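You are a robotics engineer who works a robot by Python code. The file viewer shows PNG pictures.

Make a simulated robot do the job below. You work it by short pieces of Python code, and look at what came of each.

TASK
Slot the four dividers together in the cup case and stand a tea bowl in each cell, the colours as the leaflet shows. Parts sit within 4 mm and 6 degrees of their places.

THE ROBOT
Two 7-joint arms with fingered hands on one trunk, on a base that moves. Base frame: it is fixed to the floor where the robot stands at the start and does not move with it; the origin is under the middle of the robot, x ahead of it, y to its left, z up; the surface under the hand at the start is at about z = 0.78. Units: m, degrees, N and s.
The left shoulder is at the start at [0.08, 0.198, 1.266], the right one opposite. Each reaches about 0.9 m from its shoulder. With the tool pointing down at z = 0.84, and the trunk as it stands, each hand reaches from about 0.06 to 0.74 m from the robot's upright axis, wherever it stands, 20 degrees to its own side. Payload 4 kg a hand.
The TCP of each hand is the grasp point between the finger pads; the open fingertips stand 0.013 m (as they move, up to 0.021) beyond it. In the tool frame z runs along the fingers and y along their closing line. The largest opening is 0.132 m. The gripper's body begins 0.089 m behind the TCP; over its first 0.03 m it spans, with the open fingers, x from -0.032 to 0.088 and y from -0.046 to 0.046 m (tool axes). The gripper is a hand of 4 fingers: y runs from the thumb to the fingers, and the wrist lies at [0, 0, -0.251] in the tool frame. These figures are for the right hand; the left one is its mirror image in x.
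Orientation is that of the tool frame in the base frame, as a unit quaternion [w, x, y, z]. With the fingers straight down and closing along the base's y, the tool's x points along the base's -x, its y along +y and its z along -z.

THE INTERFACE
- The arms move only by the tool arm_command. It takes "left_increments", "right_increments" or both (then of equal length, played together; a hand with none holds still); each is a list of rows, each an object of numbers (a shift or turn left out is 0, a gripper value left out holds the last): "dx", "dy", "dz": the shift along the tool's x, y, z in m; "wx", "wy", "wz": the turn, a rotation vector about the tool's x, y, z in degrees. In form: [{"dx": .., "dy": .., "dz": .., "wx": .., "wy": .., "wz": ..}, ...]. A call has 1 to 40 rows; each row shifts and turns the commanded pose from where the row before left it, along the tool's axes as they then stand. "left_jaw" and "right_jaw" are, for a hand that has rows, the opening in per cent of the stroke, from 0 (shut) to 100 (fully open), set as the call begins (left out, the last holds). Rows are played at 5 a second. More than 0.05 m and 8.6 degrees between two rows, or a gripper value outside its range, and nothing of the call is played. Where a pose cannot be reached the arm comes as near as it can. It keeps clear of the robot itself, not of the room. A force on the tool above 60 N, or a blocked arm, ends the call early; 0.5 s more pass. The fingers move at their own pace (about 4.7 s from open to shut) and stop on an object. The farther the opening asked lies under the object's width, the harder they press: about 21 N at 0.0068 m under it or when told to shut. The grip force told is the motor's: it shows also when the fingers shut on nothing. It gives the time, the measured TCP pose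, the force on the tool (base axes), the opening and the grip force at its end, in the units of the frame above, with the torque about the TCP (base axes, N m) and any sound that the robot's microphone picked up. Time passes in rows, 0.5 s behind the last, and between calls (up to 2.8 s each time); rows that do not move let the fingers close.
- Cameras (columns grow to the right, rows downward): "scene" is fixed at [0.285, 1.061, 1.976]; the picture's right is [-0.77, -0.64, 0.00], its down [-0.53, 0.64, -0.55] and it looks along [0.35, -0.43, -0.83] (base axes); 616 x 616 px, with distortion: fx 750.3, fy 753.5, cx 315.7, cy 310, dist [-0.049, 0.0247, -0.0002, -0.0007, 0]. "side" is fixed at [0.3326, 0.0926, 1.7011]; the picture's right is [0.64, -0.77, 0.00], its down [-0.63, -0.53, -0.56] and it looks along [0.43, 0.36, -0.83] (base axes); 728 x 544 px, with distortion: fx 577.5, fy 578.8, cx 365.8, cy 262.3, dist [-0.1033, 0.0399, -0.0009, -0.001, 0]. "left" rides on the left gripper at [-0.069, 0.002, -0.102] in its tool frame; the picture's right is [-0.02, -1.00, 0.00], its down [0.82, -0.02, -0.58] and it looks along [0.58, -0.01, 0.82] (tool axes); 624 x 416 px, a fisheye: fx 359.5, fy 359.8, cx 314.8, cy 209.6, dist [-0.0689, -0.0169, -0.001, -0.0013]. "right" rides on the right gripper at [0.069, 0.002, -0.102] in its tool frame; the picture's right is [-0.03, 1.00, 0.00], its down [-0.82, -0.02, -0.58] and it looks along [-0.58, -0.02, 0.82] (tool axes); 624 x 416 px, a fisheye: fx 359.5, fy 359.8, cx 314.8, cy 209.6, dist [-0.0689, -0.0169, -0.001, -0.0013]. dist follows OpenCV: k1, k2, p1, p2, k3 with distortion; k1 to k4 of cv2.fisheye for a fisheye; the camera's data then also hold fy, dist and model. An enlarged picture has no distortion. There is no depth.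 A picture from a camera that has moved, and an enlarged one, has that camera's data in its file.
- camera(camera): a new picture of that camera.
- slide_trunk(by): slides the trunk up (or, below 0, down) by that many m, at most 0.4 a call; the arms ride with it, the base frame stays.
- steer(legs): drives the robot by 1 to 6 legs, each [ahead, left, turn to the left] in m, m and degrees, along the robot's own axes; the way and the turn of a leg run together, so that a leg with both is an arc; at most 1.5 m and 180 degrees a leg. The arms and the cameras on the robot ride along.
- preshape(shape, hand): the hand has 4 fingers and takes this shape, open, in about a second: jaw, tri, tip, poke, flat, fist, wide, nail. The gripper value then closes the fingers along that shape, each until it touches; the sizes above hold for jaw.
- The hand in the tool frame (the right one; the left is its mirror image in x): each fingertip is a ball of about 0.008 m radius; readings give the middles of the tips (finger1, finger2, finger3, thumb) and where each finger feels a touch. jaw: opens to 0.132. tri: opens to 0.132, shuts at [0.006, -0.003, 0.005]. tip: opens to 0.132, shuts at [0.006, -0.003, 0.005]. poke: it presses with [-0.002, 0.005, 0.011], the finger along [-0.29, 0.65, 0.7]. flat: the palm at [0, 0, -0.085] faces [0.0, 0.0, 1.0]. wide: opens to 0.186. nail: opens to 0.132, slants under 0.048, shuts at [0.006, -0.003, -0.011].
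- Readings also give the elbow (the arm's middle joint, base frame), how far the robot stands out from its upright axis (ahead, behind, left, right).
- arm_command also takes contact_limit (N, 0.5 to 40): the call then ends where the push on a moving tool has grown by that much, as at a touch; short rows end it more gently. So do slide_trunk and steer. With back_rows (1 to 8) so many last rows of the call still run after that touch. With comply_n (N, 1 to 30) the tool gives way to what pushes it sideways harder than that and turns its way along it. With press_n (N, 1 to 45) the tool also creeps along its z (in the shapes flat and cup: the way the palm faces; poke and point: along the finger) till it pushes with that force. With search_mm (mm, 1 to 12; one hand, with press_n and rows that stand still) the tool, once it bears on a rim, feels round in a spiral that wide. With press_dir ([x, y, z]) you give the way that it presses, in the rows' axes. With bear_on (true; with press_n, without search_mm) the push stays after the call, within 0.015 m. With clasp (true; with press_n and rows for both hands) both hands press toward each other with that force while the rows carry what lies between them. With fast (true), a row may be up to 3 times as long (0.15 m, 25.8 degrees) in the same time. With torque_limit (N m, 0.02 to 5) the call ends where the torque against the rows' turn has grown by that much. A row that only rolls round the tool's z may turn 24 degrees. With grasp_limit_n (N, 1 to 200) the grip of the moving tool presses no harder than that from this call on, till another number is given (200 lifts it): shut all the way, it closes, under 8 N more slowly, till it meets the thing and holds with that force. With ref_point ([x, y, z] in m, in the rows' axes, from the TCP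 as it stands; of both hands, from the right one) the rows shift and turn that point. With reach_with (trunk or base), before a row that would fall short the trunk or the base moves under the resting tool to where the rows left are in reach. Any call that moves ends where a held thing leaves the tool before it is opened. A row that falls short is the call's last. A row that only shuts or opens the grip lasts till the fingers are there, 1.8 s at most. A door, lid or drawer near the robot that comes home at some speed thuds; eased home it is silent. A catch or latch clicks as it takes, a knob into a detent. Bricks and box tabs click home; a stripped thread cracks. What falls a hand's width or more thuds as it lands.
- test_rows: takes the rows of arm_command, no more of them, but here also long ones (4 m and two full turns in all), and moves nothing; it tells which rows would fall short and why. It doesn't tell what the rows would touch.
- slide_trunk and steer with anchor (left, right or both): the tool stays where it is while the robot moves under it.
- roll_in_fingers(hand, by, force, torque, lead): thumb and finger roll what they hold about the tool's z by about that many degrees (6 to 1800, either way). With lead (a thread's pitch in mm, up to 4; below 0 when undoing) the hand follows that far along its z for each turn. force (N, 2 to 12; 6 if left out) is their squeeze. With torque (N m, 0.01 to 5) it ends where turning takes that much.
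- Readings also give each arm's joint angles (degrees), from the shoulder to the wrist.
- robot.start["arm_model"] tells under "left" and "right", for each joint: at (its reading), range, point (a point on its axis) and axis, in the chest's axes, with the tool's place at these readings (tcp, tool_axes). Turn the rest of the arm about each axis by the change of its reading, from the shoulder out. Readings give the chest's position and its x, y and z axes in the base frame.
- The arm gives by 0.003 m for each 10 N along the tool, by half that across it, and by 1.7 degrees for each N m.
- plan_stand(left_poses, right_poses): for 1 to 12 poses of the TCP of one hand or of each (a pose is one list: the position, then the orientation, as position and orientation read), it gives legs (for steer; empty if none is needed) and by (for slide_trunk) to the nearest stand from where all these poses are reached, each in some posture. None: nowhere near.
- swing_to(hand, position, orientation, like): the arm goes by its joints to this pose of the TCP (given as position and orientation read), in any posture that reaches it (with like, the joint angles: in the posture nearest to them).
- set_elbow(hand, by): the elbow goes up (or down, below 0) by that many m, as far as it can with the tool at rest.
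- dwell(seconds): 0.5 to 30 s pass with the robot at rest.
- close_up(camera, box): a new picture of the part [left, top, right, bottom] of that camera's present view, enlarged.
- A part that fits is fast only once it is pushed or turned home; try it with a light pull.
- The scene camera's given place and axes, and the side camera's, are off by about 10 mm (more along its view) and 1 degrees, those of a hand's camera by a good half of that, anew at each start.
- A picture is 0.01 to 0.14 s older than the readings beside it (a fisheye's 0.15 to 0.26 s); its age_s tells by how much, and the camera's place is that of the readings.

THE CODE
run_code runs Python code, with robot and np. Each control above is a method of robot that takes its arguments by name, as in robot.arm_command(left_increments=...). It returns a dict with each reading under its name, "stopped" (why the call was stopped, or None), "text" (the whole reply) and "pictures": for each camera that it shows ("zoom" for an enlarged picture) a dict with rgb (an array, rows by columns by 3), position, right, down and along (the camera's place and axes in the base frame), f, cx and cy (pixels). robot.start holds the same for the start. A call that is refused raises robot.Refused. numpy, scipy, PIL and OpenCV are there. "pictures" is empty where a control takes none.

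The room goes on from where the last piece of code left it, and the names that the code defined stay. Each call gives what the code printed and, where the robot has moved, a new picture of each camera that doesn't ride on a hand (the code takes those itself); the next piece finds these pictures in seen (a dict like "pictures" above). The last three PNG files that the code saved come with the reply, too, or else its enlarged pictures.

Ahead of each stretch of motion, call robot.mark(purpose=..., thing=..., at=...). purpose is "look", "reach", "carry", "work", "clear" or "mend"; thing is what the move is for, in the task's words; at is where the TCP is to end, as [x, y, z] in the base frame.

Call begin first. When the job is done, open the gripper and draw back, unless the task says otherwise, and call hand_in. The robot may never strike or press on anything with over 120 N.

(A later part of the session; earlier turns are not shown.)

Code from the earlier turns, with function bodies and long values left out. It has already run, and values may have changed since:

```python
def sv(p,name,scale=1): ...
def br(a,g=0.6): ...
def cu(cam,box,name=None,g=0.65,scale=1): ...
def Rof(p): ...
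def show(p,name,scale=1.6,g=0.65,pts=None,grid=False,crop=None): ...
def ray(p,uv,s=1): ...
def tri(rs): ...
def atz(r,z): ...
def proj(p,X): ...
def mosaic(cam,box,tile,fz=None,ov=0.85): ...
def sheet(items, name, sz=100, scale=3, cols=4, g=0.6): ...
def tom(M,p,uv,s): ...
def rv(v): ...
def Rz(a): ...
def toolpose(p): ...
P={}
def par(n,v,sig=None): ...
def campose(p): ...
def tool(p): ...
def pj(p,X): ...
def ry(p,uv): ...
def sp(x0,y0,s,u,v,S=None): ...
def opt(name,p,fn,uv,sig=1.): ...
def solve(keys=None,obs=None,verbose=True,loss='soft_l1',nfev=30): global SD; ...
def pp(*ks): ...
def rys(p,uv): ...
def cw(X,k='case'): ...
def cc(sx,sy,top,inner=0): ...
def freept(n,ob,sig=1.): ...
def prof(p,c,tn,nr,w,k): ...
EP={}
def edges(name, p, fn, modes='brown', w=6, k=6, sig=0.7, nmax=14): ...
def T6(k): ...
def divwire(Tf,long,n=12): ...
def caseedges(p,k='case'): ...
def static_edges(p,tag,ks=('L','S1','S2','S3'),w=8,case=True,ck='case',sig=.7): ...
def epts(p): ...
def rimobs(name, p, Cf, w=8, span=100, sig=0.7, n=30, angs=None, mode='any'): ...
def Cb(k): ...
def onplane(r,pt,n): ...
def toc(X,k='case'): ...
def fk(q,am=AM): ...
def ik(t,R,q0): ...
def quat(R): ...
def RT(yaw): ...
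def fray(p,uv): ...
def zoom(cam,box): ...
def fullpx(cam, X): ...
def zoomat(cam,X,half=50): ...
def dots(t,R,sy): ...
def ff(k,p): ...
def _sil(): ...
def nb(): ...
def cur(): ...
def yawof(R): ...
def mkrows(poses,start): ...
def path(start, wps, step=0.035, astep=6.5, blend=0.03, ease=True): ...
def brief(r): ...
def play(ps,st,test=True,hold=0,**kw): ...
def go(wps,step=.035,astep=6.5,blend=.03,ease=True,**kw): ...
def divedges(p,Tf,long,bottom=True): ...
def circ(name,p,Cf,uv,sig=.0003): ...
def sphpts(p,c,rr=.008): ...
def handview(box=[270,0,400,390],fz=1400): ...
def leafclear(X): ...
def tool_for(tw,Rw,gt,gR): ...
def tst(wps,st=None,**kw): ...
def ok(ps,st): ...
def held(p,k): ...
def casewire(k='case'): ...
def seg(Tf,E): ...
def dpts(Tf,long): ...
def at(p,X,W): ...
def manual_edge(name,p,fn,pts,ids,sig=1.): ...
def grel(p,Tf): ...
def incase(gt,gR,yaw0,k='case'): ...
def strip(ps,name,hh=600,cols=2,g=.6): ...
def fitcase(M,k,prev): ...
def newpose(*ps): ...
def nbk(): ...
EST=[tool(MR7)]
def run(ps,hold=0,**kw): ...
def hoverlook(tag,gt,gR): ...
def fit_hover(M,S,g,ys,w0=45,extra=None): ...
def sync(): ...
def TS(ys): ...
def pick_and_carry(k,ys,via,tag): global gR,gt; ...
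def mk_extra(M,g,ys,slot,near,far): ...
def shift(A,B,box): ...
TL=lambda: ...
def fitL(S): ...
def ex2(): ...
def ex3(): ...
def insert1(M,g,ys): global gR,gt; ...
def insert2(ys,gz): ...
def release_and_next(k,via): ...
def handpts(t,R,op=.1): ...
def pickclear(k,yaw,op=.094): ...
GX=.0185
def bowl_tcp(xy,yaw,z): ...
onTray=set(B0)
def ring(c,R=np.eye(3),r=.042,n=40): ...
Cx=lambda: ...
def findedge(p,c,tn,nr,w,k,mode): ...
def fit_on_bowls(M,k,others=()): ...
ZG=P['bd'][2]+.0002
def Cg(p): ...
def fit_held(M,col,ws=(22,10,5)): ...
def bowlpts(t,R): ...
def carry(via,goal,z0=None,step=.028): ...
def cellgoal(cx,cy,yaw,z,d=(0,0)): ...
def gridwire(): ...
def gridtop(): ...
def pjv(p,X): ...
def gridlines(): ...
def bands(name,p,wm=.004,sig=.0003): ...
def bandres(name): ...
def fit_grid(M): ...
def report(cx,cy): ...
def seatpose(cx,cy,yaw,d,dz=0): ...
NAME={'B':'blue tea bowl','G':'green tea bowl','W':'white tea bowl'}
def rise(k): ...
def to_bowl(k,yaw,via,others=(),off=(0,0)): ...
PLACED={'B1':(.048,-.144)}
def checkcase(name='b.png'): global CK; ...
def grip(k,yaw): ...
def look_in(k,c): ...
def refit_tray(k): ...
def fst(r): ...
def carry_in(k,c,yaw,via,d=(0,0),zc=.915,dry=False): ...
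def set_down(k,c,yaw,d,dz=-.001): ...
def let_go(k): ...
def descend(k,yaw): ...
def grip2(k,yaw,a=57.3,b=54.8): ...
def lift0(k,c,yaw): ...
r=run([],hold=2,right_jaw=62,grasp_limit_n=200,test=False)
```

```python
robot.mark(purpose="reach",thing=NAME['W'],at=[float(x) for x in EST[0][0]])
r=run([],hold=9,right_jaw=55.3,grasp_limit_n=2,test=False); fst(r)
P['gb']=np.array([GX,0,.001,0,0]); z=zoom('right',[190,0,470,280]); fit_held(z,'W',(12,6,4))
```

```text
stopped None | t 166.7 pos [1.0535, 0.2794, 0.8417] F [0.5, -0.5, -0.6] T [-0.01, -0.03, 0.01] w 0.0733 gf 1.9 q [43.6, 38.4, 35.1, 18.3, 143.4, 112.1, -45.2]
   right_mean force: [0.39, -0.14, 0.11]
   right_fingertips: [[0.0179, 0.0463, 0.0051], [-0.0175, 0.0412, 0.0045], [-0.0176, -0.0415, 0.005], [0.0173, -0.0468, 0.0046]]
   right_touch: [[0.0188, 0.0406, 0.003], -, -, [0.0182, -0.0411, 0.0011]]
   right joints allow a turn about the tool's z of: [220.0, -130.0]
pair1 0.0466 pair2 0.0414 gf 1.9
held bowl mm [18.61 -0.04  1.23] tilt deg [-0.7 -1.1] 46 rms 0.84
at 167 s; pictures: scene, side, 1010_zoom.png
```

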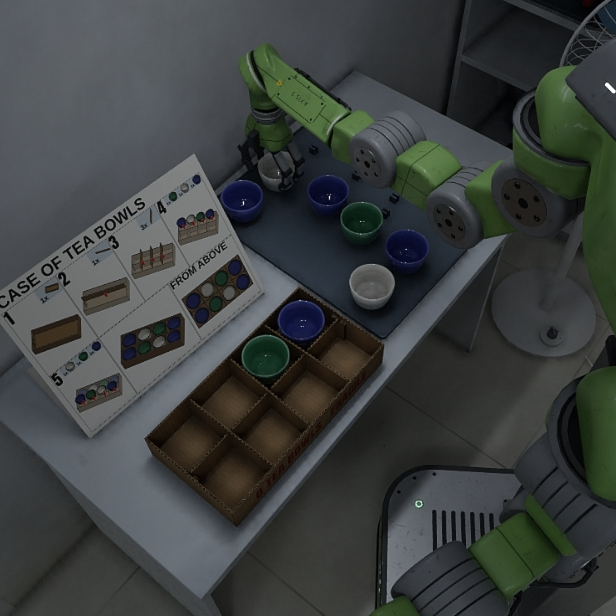

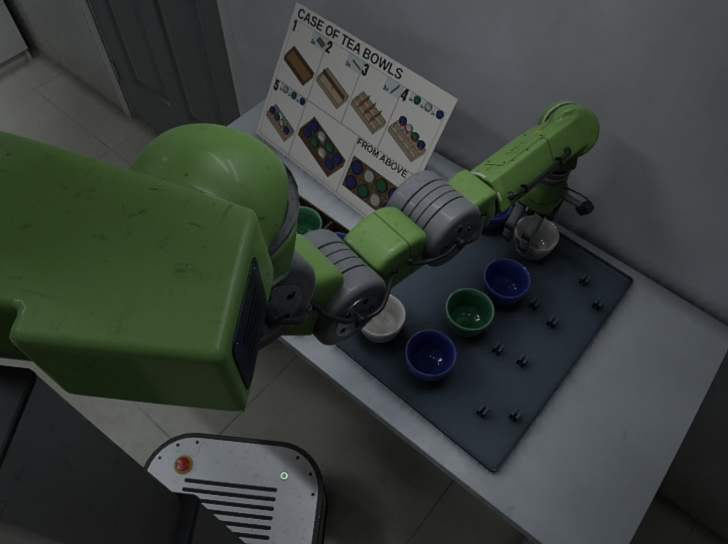

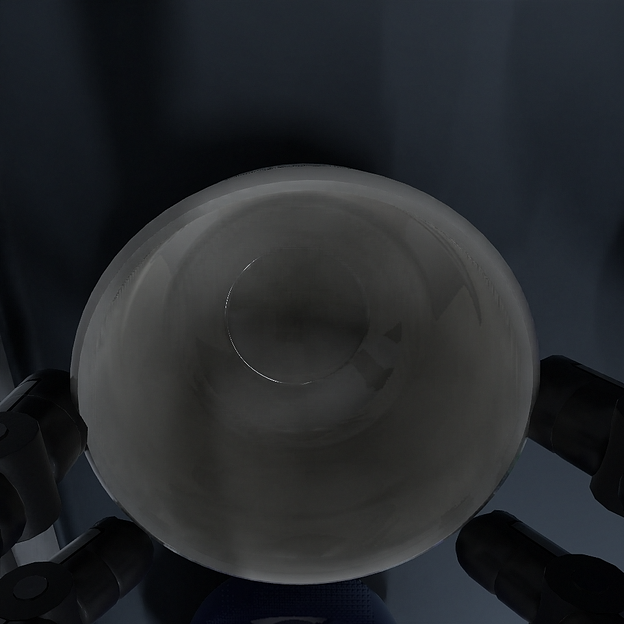

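```python
c=(.048,.048)
r=lift0('W2',c,45)
via=[((.93,.34,.914),RT(75)),((.83,.46,.914),RT(60))]
print(carry_in('W2',c,45,via,(.001,.001),dry=True))
```

```text
stopped None | t 168.0 pos [1.0528, 0.2794, 0.8442] F [-0.9, 0.4, -0.3] T [0.02, 0.03, 0.01] w 0.0735 gf 1.0 q [43.6, 38.1, 35.9, 18.3, 143.1, 112.8, -45.6]
   right_mean force: [-0.29, 0.22, -1.31]
   right_fingertips: [[0.0179, 0.0463, 0.0051], [-0.0175, 0.0412, 0.0045], [-0.0176, -0.0415, 0.005], [0.0173, -0.0468, 0.0046]]
   right_touch: [[0.0191, 0.0407, 0.0041], -, -, [0.0181, -0.0394, 0.002]]
   right joints allow a turn about the tool's z of: [220.0, -130.0]
   at [1.0545 0.2793 0.8432] [ 0.1057  0.0713 90.0977] err mm [-0.33 -0.49 -0.75] deg [-0.07  0.11  0.1 ]
pair1 0.0466 pair2 0.0414 gf 1.0
held bowl mm [18.7   0.33  1.14] tilt deg [-0.6 -0.4] 46 rms 0.79
33 leaf 0.05379885425136955
True
at 168 s; pictures: scene, side, a.png
```

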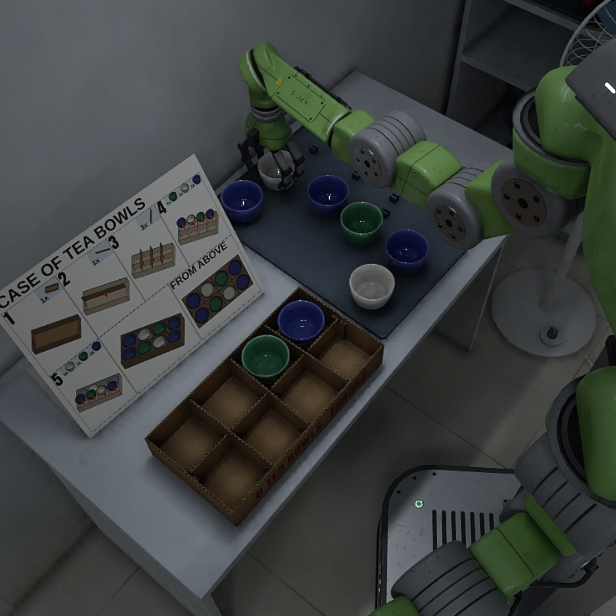

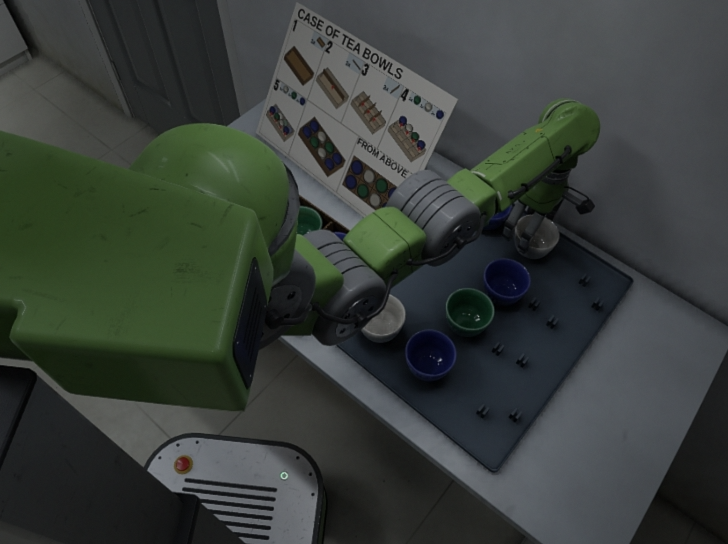

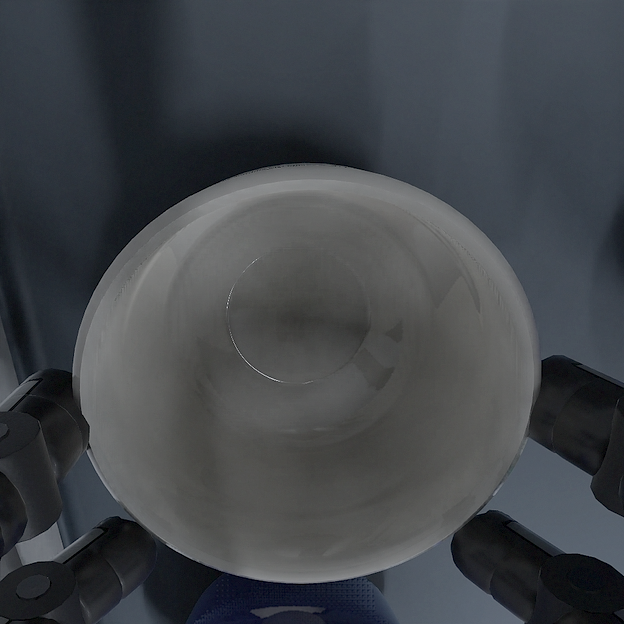

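```python
r=robot.dwell(seconds=.5); print(r['right_grip_force'], r['right_mean force'] if 'right_mean force' in r else [k for k in r])
z=zoom('right',[190,0,470,280]); fit_held(z,'W',(6,4)); show(z,'a.png',.3)
```

```text
2.0 [-0.16, -0.04, -1.28]
held bowl mm [18.67  0.28  1.28] tilt deg [-0.6 -0.7] 46 rms 0.89
at 169 s; pictures: scene, side, a.png
```

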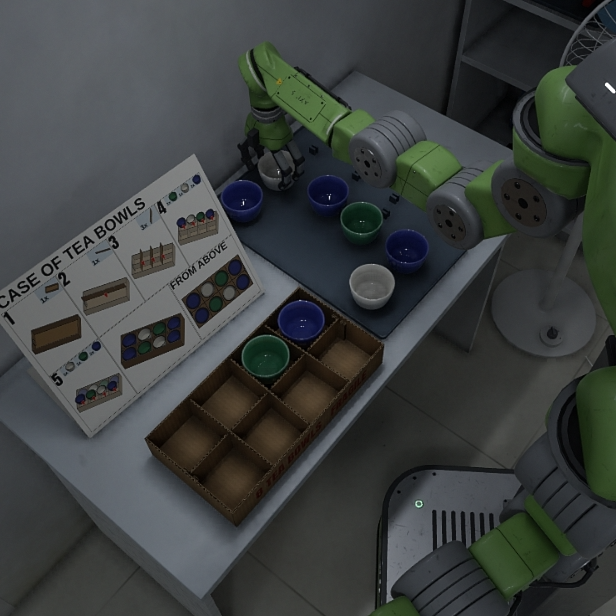

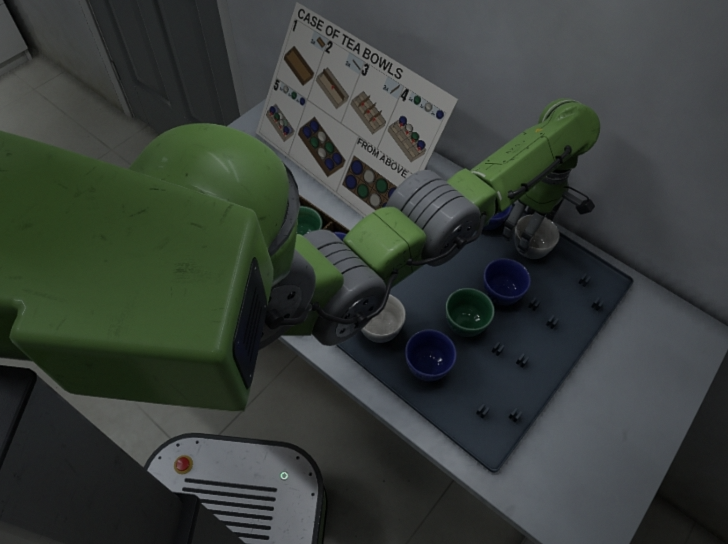

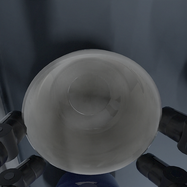

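```python
onTray.discard('W2')
via=[((.93,.34,.914),RT(75)),((.83,.46,.914),RT(60))]
M=carry_in('W2',c,45,via,(.001,.001))
```

```text
33 leaf 0.05379885425136955
stopped None | t 176.7 pos [0.7872, 0.7269, 0.8663] F [0.3, -0.3, -0.4] T [0.06, -0.04, -0.01] w 0.0736 gf 1.9 q [-14.2, 3.4, 58.5, 47.4, 125.6, 140.5, 40.1]
   right_mean force: [-0.2, 0.0, -1.12]
   right_fingertips: [[0.018, 0.047, 0.006], [-0.0175, 0.0412, 0.0045], [-0.0176, -0.0415, 0.005], [0.0182, -0.045, 0.0048]]
   right_touch: [[0.0196, 0.0416, 0.0039], -, -, [0.0184, -0.0401, 0.003]]
   right joints allow a turn about the tool's z of: [150.0, -230.0]
   at [0.7882 0.7263 0.8637] [ 0.0176  0.0436 44.8373] err mm [-1.49 -0.3  -2.25] deg [-0.02  0.04  0.07]
held bowl mm [18.7   0.41  0.83] tilt deg [0.1 0.4] 40 rms 0.68
cost 4.1 n 24 {}
[ 0  0 10  1  2  0  1  4] {2: -0.02, 3: 0.0, 4: 0.09, 6: 0.21, 7: -0.1}
p28 [-0.0005  0.0027  0.0009 -0.0014  0.0026  0.0006] +- [0.0002 0.0003 0.0002 0.0016 0.0029 0.0013]
bowl in cell mm [-1.4  3.5 84.6] hand [ 0.01  0.12 44.88]
[[-34.0, 36.8, 79.5], [-4.9, 58.0, 80.9], [53.9, -0.2, 80.4], [31.2, -28.1, 80.6]]
at 177 s; pictures: scene, side, a.png, b.png
```

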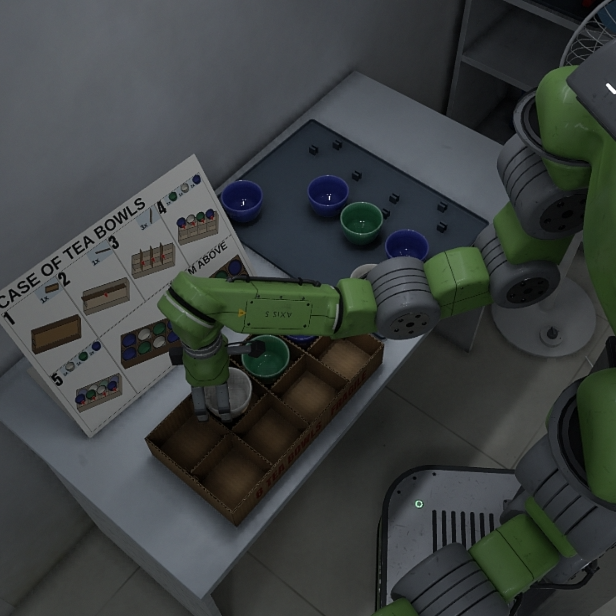

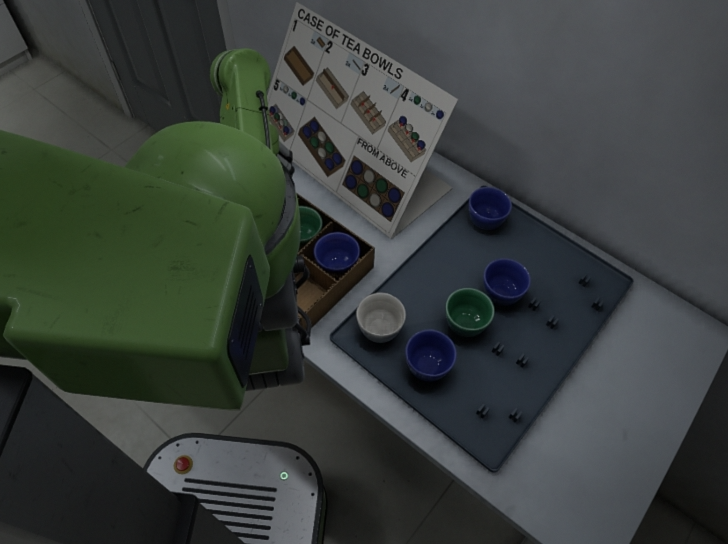

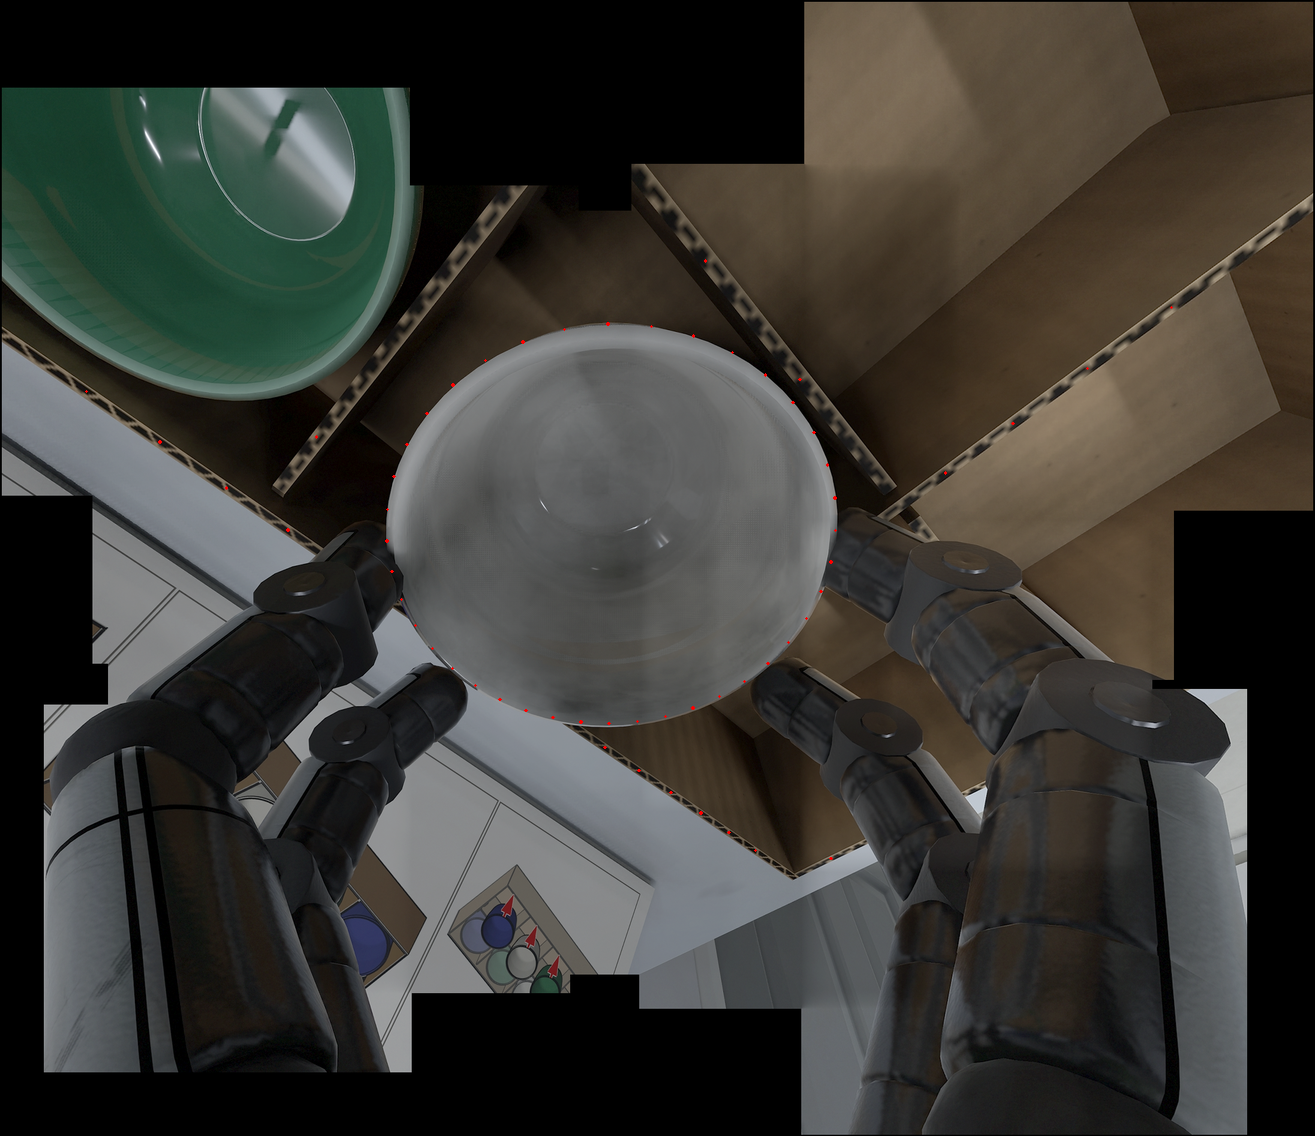

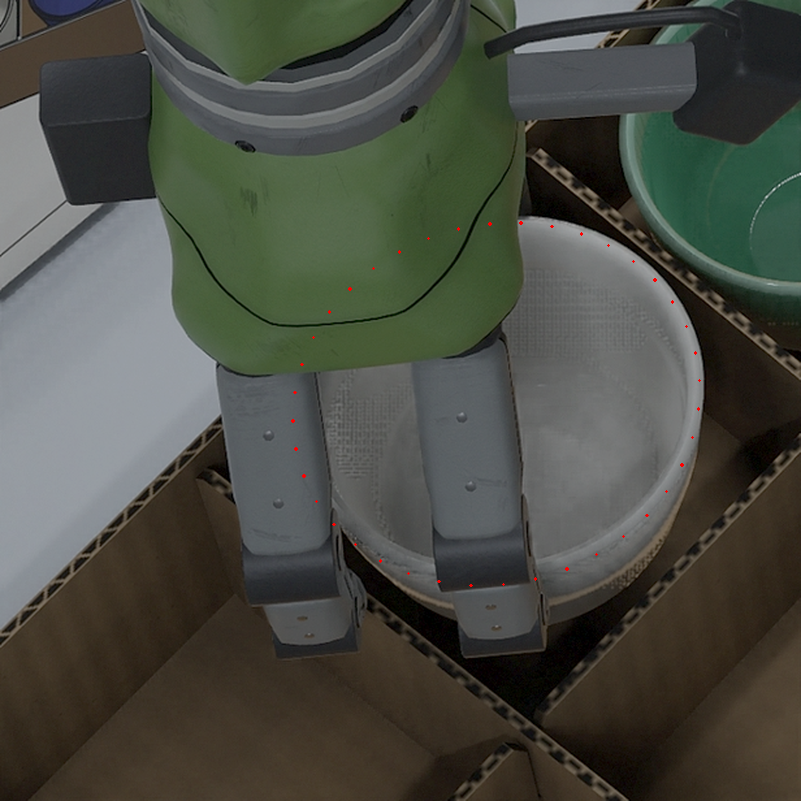

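```python
r=set_down('W2',c,45,(.0013,.001)); fst(r)
z2=zoomat('scene',EST[0][0]); show(z2,'b.png',1.2)
z=zoom('right',[190,0,470,280]); fit_held(z,'W',(8,4)); show(z,'a.png',1)
```

```text
stopped None | t 179.6 pos [0.7919, 0.7243, 0.8397] F [-0.5, -1.2, 0.0] T [0.03, 0.02, 0.01] w 0.0736 gf 1.8 q [-13.7, 4.3, 53.4, 49.1, 129.1, 135.7, 43.5]
   right_mean force: [-0.04, -0.18, 0.02]
   right_fingertips: [[0.018, 0.047, 0.006], [-0.0175, 0.0412, 0.0045], [-0.0176, -0.0415, 0.005], [0.0182, -0.045, 0.0048]]
   right_touch: [[0.0193, 0.0404, 0.0042], -, -, [0.0186, -0.0403, 0.0019]]
   right joints allow a turn about the tool's z of: [140.0, -230.0]
   at [0.7907 0.7249 0.839 ] [-0.0417  0.1173 44.4931] err mm [ 0.31 -1.49  0.32] deg [-0.11  0.05 -0.13]
pair1 0.046 pair2 0.0414 gf 1.8
held bowl mm [18.53  0.19  1.61] tilt deg [ 0.8 -1. ] 42 rms 0.87
at 180 s; pictures: scene, side, b.png, a.png
```

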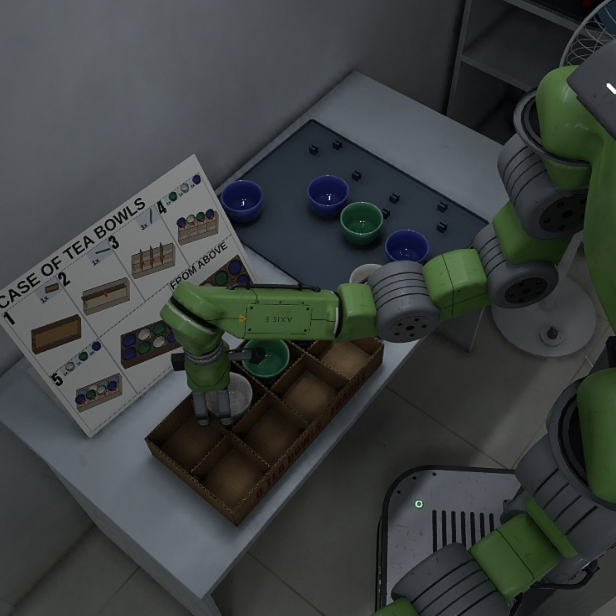

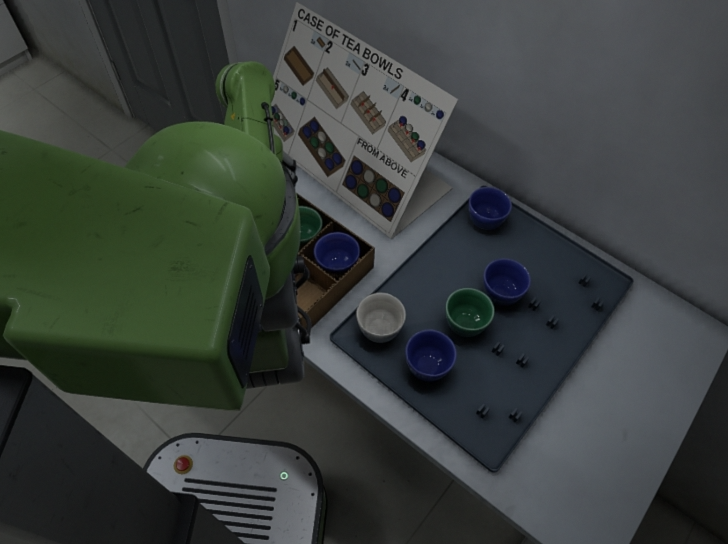

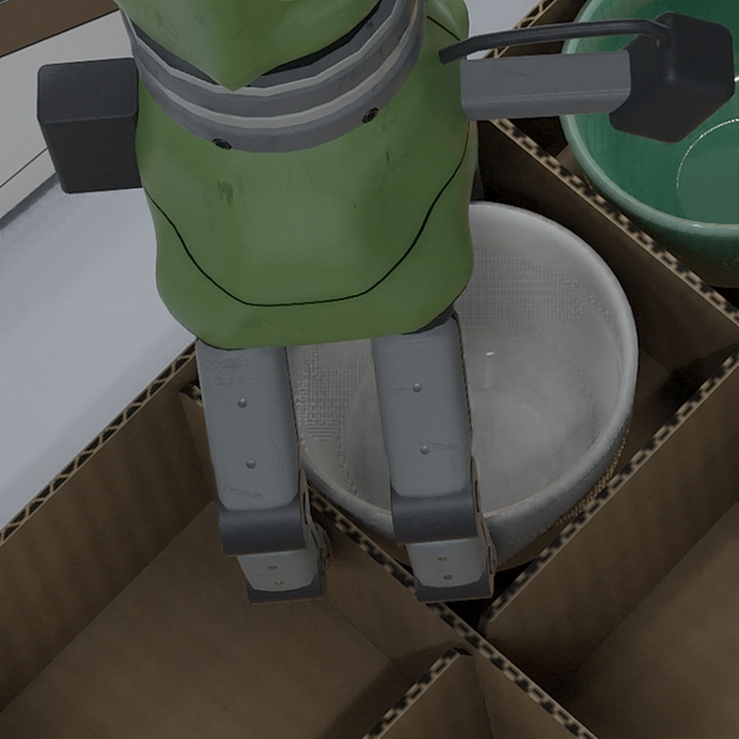

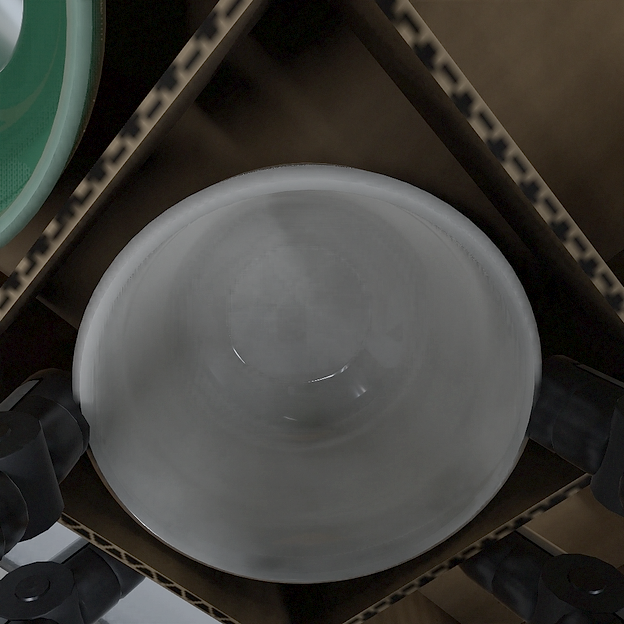

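```python
robot.mark(purpose="clear",thing=NAME['W'],at=[float(EST[0][0][0]),float(EST[0][0][1]),.872])
let_go('W2'); PLACED['W2']=c
t,R=sync()
def plan_to(k,yaw,via,st):
    t,R=st; goal=bowl_tcp(P[k],yaw,.868)
    ps=[(t+[0,0,.005],R),(t+[0,0,.013],R),(t+[0,0,.024],R)]
    ps+=path(ps[-1],[(np.r_[t[:2],.885],R)]+via+[goal],step=.035,astep=7.5,blend=.02)
    cl=min(leafclear(handpts(a,b,.094)) for a,b in ps); print(len(ps),'leaf',cl,'wall',1.15-max(handpts(a,b,.094)[:,0].max() for a,b in ps),'pick',pickclear(k,yaw),'ok',ok(ps,st))
    return ps
for yw in (90,110,135):
    ps=plan_to('B2',yw,[((.81,.50,.89),RT(80)),((.90,.38,.89),RT(min(yw,100)))],EST[0])
```

```text
stopped None | t 180.8 pos [0.791, 0.7253, 0.8397] F [-0.6, 0.1, -0.8] T [0.01, 0.01, -0.04] w 0.0784 gf 0.0 q [-13.6, 4.3, 53.2, 49.1, 129.2, 135.6, 43.6]
   right_mean force: [-0.01, -0.03, 0.1]
   right_fingertips: [[0.0178, 0.0478, 0.0058], [-0.0182, 0.0454, 0.0046], [-0.0182, -0.0463, 0.005], [0.0177, -0.0472, 0.0058]]
   right_touch: [[0.0187, 0.0402, 0.0041], -, -, -]
   right joints allow a turn about the tool's z of: [140.0, -230.0]
pair1 0.0475 pair2 0.0458 gf 0.0
stopped None | t 181.4 pos [0.7911, 0.7253, 0.8397] F [0.7, 0.9, -0.2] T [0.01, -0.01, -0.02] w 0.081 gf 0.0 q [-13.6, 4.3, 53.2, 49.1, 129.1, 135.6, 43.6]
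   right_mean force: [-0.09, -0.34, 0.12]
   right_fingertips: [[0.0178, 0.0478, 0.0058], [-0.018, 0.0496, 0.0046], [-0.0177, -0.0488, 0.0051], [0.0177, -0.0493, 0.0053]]
   right joints allow a turn about the tool's z of: [140.0, -230.0]
pair1 0.0485 pair2 0.0492 gf 0.0
21 leaf 0.019343940916688784 wall 0.02297630164454678 pick 0.08741679845753483 ok True
21 leaf 0.01890728478785475 wall 0.023948626827939412 pick 0.07299323781354156 ok True
21 leaf 0.02046600090845596 wall 0.031104458290724057 pick 0.06636767743665664 ok True
at 181 s; pictures: scene, side
```

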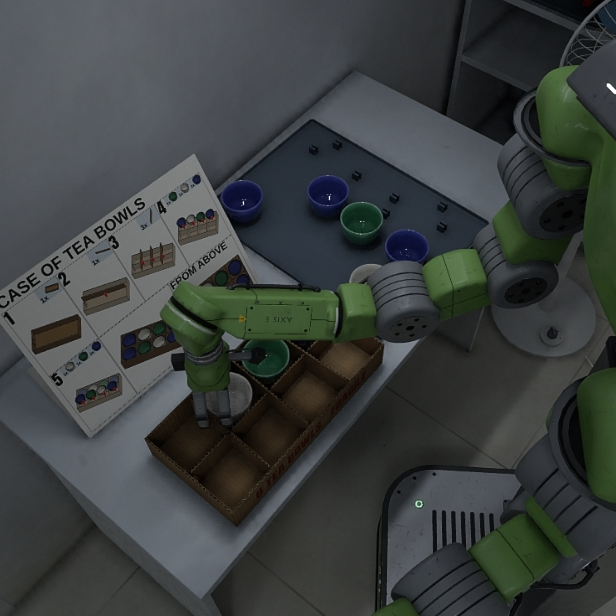

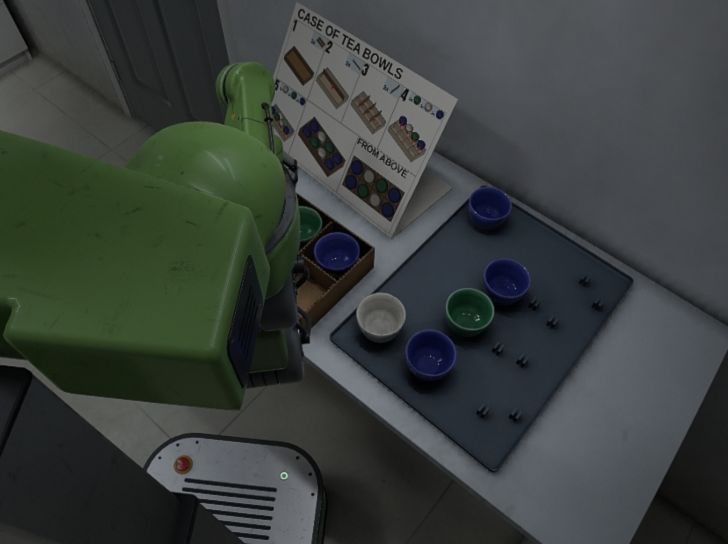

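```python
rise('W2')
t,R=EST[0]
M=to_bowl('B2',135,[((t[0],t[1]-.03,.888),RT(50)),((.81,.50,.89),RT(85)),((.90,.375,.888),RT(115))],others=())
S=checkcase()
```

```text
stopped None | t 182.6 pos [0.7913, 0.7247, 0.8739] F [0.5, -0.4, -0.3] T [0.03, 0.0, 0.01] w 0.0816 gf 0.0 q [-13.7, 3.5, 59.5, 47.1, 124.3, 142.3, 38.7]
   right_fingertips: [[0.0186, 0.0495, 0.0059], [-0.018, 0.0496, 0.0046], [-0.0177, -0.0488, 0.0051], [0.0177, -0.0493, 0.0053]]
   right joints allow a turn about the tool's z of: [150.0, -220.0]
   at [0.7904 0.7236 0.8723] [-0.0311  0.1466 44.3915] err mm [-0.22 -1.07  0.32] deg [-0.04  0.03  0.01]
17 leaf 0.020466000908456072 wall 0.031104458290724057 pick 0.06636767743665664
stopped None | t 187.4 pos [1.0456, 0.3816, 0.8691] F [0.3, 0.0, -0.4] T [-0.01, -0.02, 0.01] w 0.0909 gf 0.1 q [33.5, 31.1, 45.8, 20.8, 138.8, 120.4, -84.3]
   right_mean force: [-0.13, -0.22, -0.18]
   right_fingertips: [[0.0185, 0.0542, 0.0066], [-0.0175, 0.0542, 0.0047], [-0.0172, -0.0538, 0.0052], [0.0176, -0.0543, 0.0055]]
   right joints allow a turn about the tool's z of: [260.0, -90.0]
   at [1.0447 0.3815 0.8679] [ -0.0156   0.2829 134.7935] err mm [ 0.74 -0.7  -0.14] deg [-0.19 -0.21 -0.21]
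cost 8.9 n 54 {}
[48]
p29 [ 0.001  -0.0002  0.0004  0.0043  0.0007  0.0001] +- [0.0001 0.0001 0.0001 0.0037 0.0027 0.003 ]
tool [1.0457 0.3813 0.8682] [ -0.1608   0.0836 134.7967] bowl in tool [16.5857  0.5792 28.495 ]
case7 [ 0.7272  0.6649  0.7792 -0.0066] moved mm [-0.0106  0.0088 -0.0007 -0.0707] rms 0.6947440422649115 71
grid [  0.5 -96.9  32.2  -0.8 -44.3  96.4 -40.7]
B1 off mm [1.4 0.7] n 40 med 0.46
G1 off mm [ 2.1 -0.5] n 40 med 0.78
W2 off mm [ 2.2 -0.1] n 39 med 1.36
at 187 s; pictures: scene, side, a.png, b.png
```

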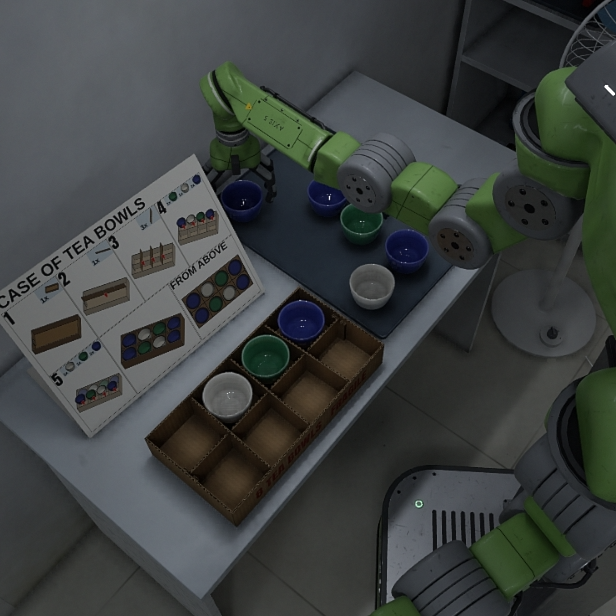

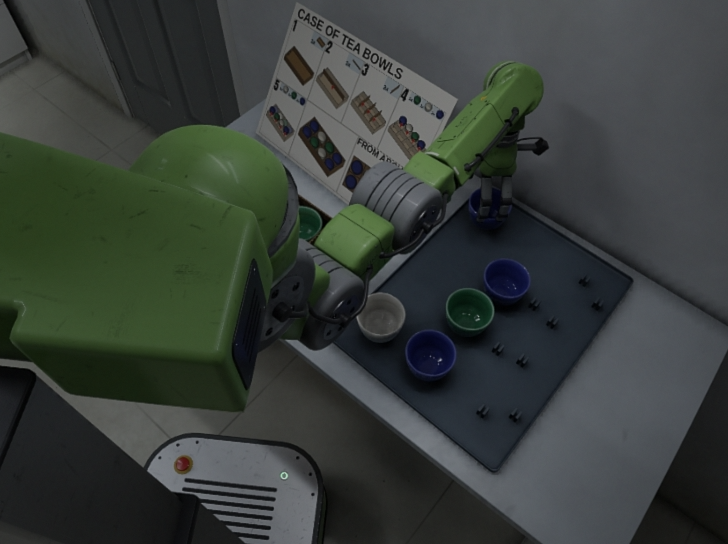

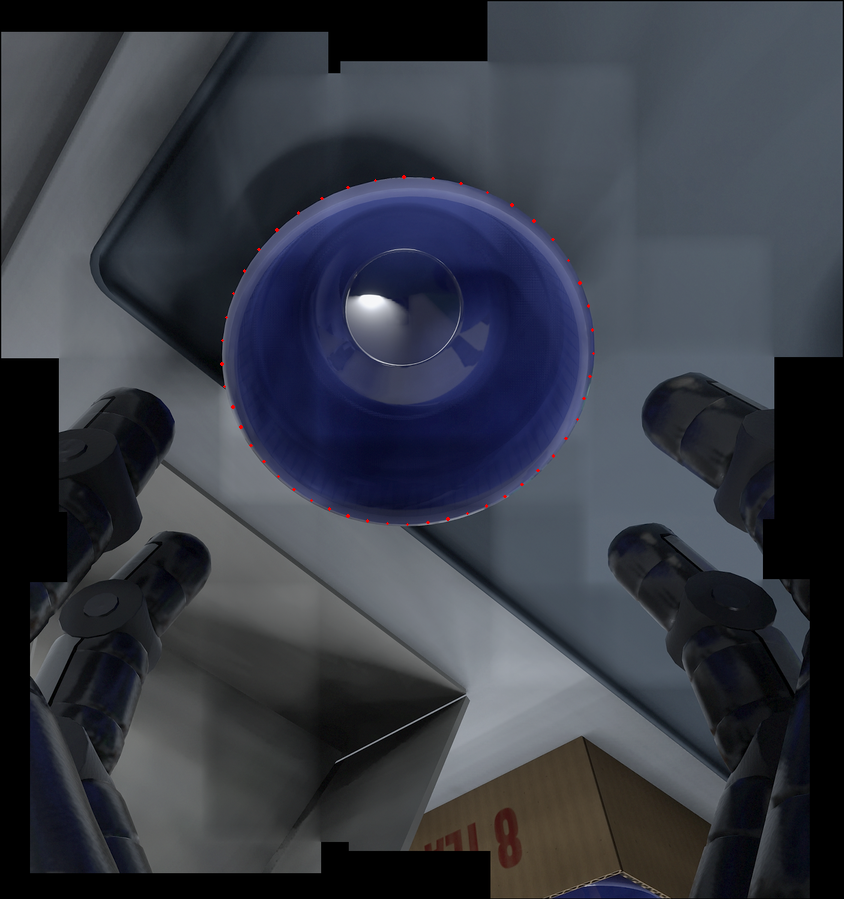

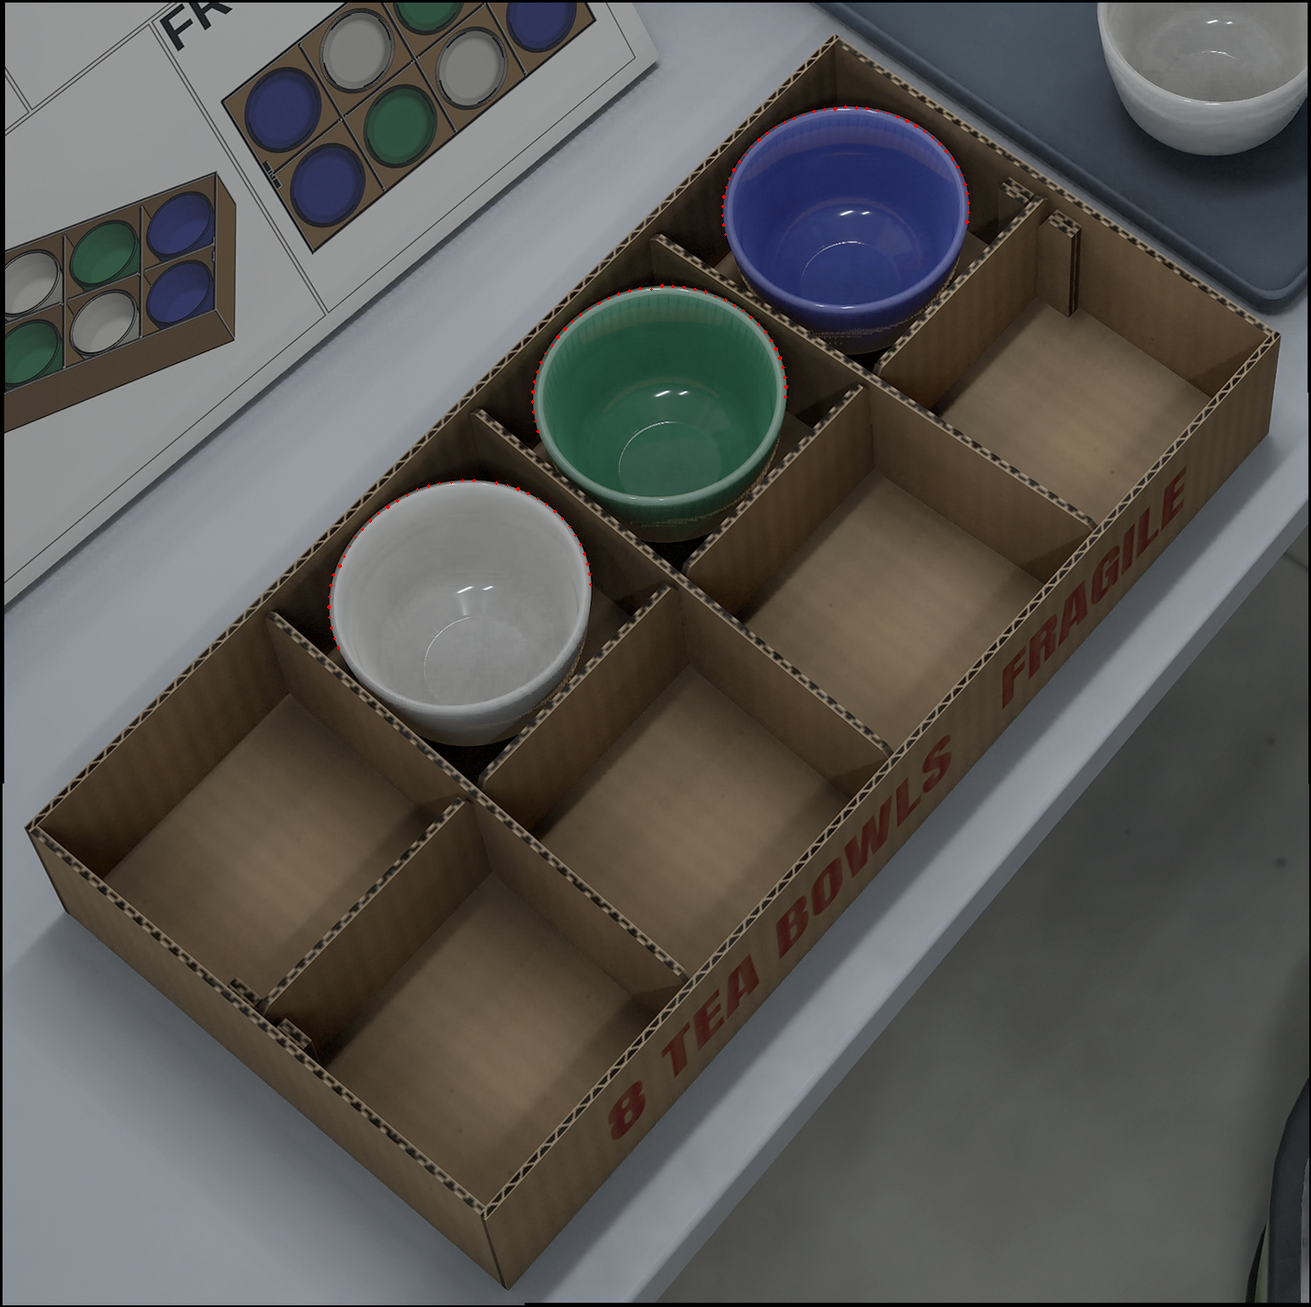

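```python
r=descend('B2',135)
def grip3(k,yaw,b=55.5):
    g=bowl_tcp(P[k],yaw,ZG)
    r=run([g],hold=13,right_jaw=b,grasp_limit_n=2,test=False); fst(r)
    P['gb']=np.array([GX,0,.001,0,0]); z=zoom('right',[190,0,470,280]); fit_held(z,k[0],(12,6,4)); show(z,'a.png',.8); return r
e=(Cb('B2')()[0]-EST[0][0])@EST[0][1]-[GX,0,0]
if np.abs(e).max()<.003: r=grip3('B2',135)
```

```text
stopped None | t 189.5 pos [1.0437, 0.3847, 0.8415] F [-0.3, 0.0, -0.7] T [-0.05, 0.02, 0.02] w 0.0909 gf 0.0 q [33.4, 31.5, 41.5, 21.7, 141.4, 116.3, -82.4]
   right_mean force: [0.07, -0.47, -0.05]
   right_fingertips: [[0.0185, 0.0542, 0.0066], [-0.0175, 0.0542, 0.0047], [-0.0172, -0.0538, 0.0052], [0.0176, -0.0543, 0.0055]]
   right joints allow a turn about the tool's z of: [260.0, -90.0]
   at [1.0433 0.3846 0.8396] [  0.1219  -0.3535 135.2854] err mm [-0.67  2.32 -0.33] deg [0.16 0.34 0.29]
cost 20.7 n 53 {}
[47]
p30 [ 0.0006  0.0003  0.0008  0.0028 -0.0018  0.0001] +- [0.0001 0.0001 0.0001 0.0029 0.0027 0.003 ]
tool [1.0439 0.3848 0.8404] [ -0.0609  -0.3929 135.2929] bowl in tool [20.3895  1.8966  0.5495]
stopped None | t 192.8 pos [1.0437, 0.3822, 0.8394] F [-0.2, -0.3, 0.1] T [0.0, 0.01, 0.01] w 0.074 gf 1.5 q [33.5, 30.6, 41.8, 22.5, 141.6, 115.9, -81.8]
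   right_mean force: [-0.4, -0.25, -0.05]
   right_fingertips: [[0.0183, 0.0455, 0.0047], [-0.0173, 0.0408, 0.0055], [-0.018, -0.0414, 0.0043], [0.0176, -0.0471, 0.0051]]
   right_touch: [[0.0179, 0.0404, 0.0041], -, -, [0.0193, -0.0415, 0.0]]
   right joints allow a turn about the tool's z of: [260.0, -90.0]
   at [1.0436 0.3823 0.8385] [ -0.3382   0.211  134.8438] err mm [-0.39  0.05 -1.5 ] deg [ 0.09 -0.39 -0.16]
pair1 0.0463 pair2 0.0411 gf 1.5
held bowl mm [18.55 -0.19 -0.11] tilt deg [ 1.2 -0.7] 47 rms 0.79
at 193 s; pictures: scene, side, a.png
```

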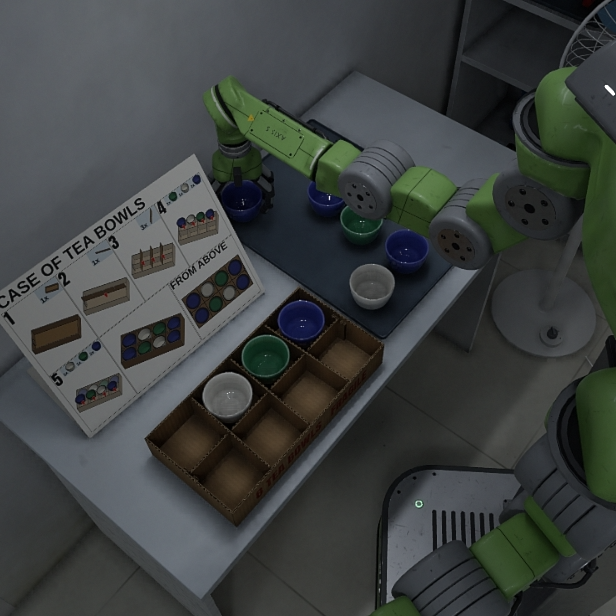

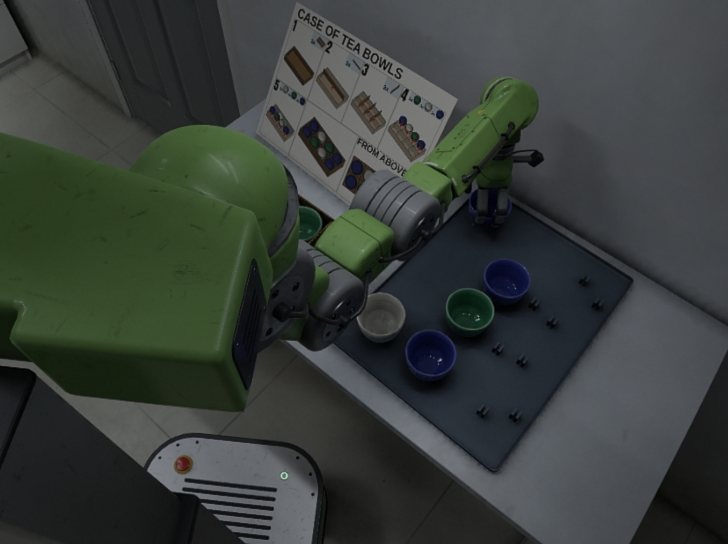

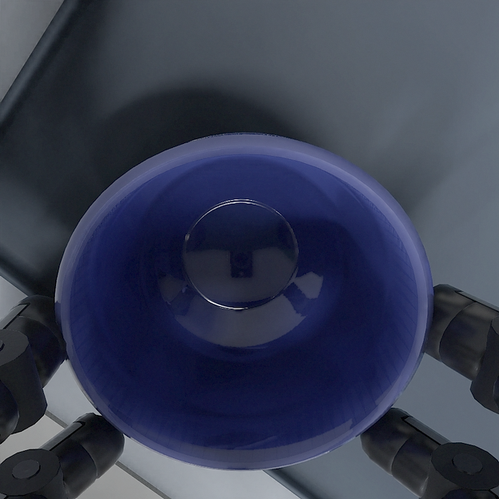

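```python
c=(.048,.144)
r=lift0('B2',c,135)
via=[((.93,.36,.914),RT(135)),((.84,.41,.914),RT(135)),((.785,.54,.914),RT(135))]
good=carry_in('B2',c,135,via,(-.001,.002),dry=True); print(good)
if good and r['right_mean force'][2]<-.9 and abs(P['gb'][2])<.0025:
    onTray.discard('B2'); M=carry_in('B2',c,135,via,(-.001,.002))
```

```text
stopped None | t 194.5 pos [1.0442, 0.3812, 0.8431] F [-0.6, 0.5, -0.4] T [0.02, 0.01, 0.0] w 0.0735 gf 1.0 q [33.6, 30.7, 42.3, 22.4, 141.3, 116.4, -82.2]
   right_mean force: [-0.32, 0.21, -1.18]
   right_fingertips: [[0.0185, 0.0455, 0.006], [-0.0173, 0.0408, 0.0055], [-0.0184, -0.0411, 0.0041], [0.0176, -0.0471, 0.0051]]
   right_touch: [[0.0178, 0.0402, 0.0038], -, -, [0.0187, -0.0408, 0.0007]]
   right joints allow a turn about the tool's z of: [260.0, -90.0]
   at [1.044  0.3827 0.8421] [ -0.3881   0.1    134.879 ] err mm [ 0.1   0.43 -1.86] deg [ 0.2  -0.35 -0.12]
pair1 0.0463 pair2 0.041 gf 1.0
held bowl mm [18.62 -0.35  0.03] tilt deg [ 1.  -0.4] 47 rms 0.7
36 leaf 0.02046600090845574
True
36 leaf 0.02046600090845574
stopped None | t 203.0 pos [0.761, 0.8235, 0.8654] F [-0.2, 0.7, -2.3] T [0.02, 0.03, 0.03] w 0.0735 gf 0.6 q [-23.1, 22.6, 42.5, 40.0, 131.4, 132.0, -35.0]
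   right_mean force: [0.37, -0.32, -1.36]
   right_fingertips: [[0.0185, 0.0455, 0.006], [-0.0173, 0.0408, 0.0055], [-0.0184, -0.0411, 0.0041], [0.0176, -0.0471, 0.0051]]
   right_touch: [[0.0179, 0.0402, 0.0059], -, -, [0.0196, -0.0407, 0.0008]]
   right joints allow a turn about the tool's z of: [220.0, -150.0]
   at [0.7623 0.8235 0.8635] [ -0.2556   0.2192 134.8267] err mm [ 0.15 -0.24 -2.45] deg [ 0.02 -0.34  0.06]
held bowl mm [18.63 -0.22 -0.15] tilt deg [ 0.9 -0. ] 47 rms 0.97
cost 2.1 n 21 {}
[1 0 5 5 3 0 0 1] {0: 0.02, 2: 0.0, 3: 0.02, 4: -0.1, 7: -0.21}
p31 [-0.0012  0.0013  0.0002 -0.001  -0.0009 -0.0005] +- [0.0001 0.0003 0.0003 0.0025 0.0025 0.0021]
bowl in cell mm [-1.8  3.1 84.7] hand [ -0.3    0.25 134.85]
[[-34.1, -29.3, 78.3], [-56.2, -0.7, 78.7], [0.7, 58.2, 80.5], [30.5, 37.1, 79.7]]
at 203 s; pictures: scene, side, a.png, b.png
```

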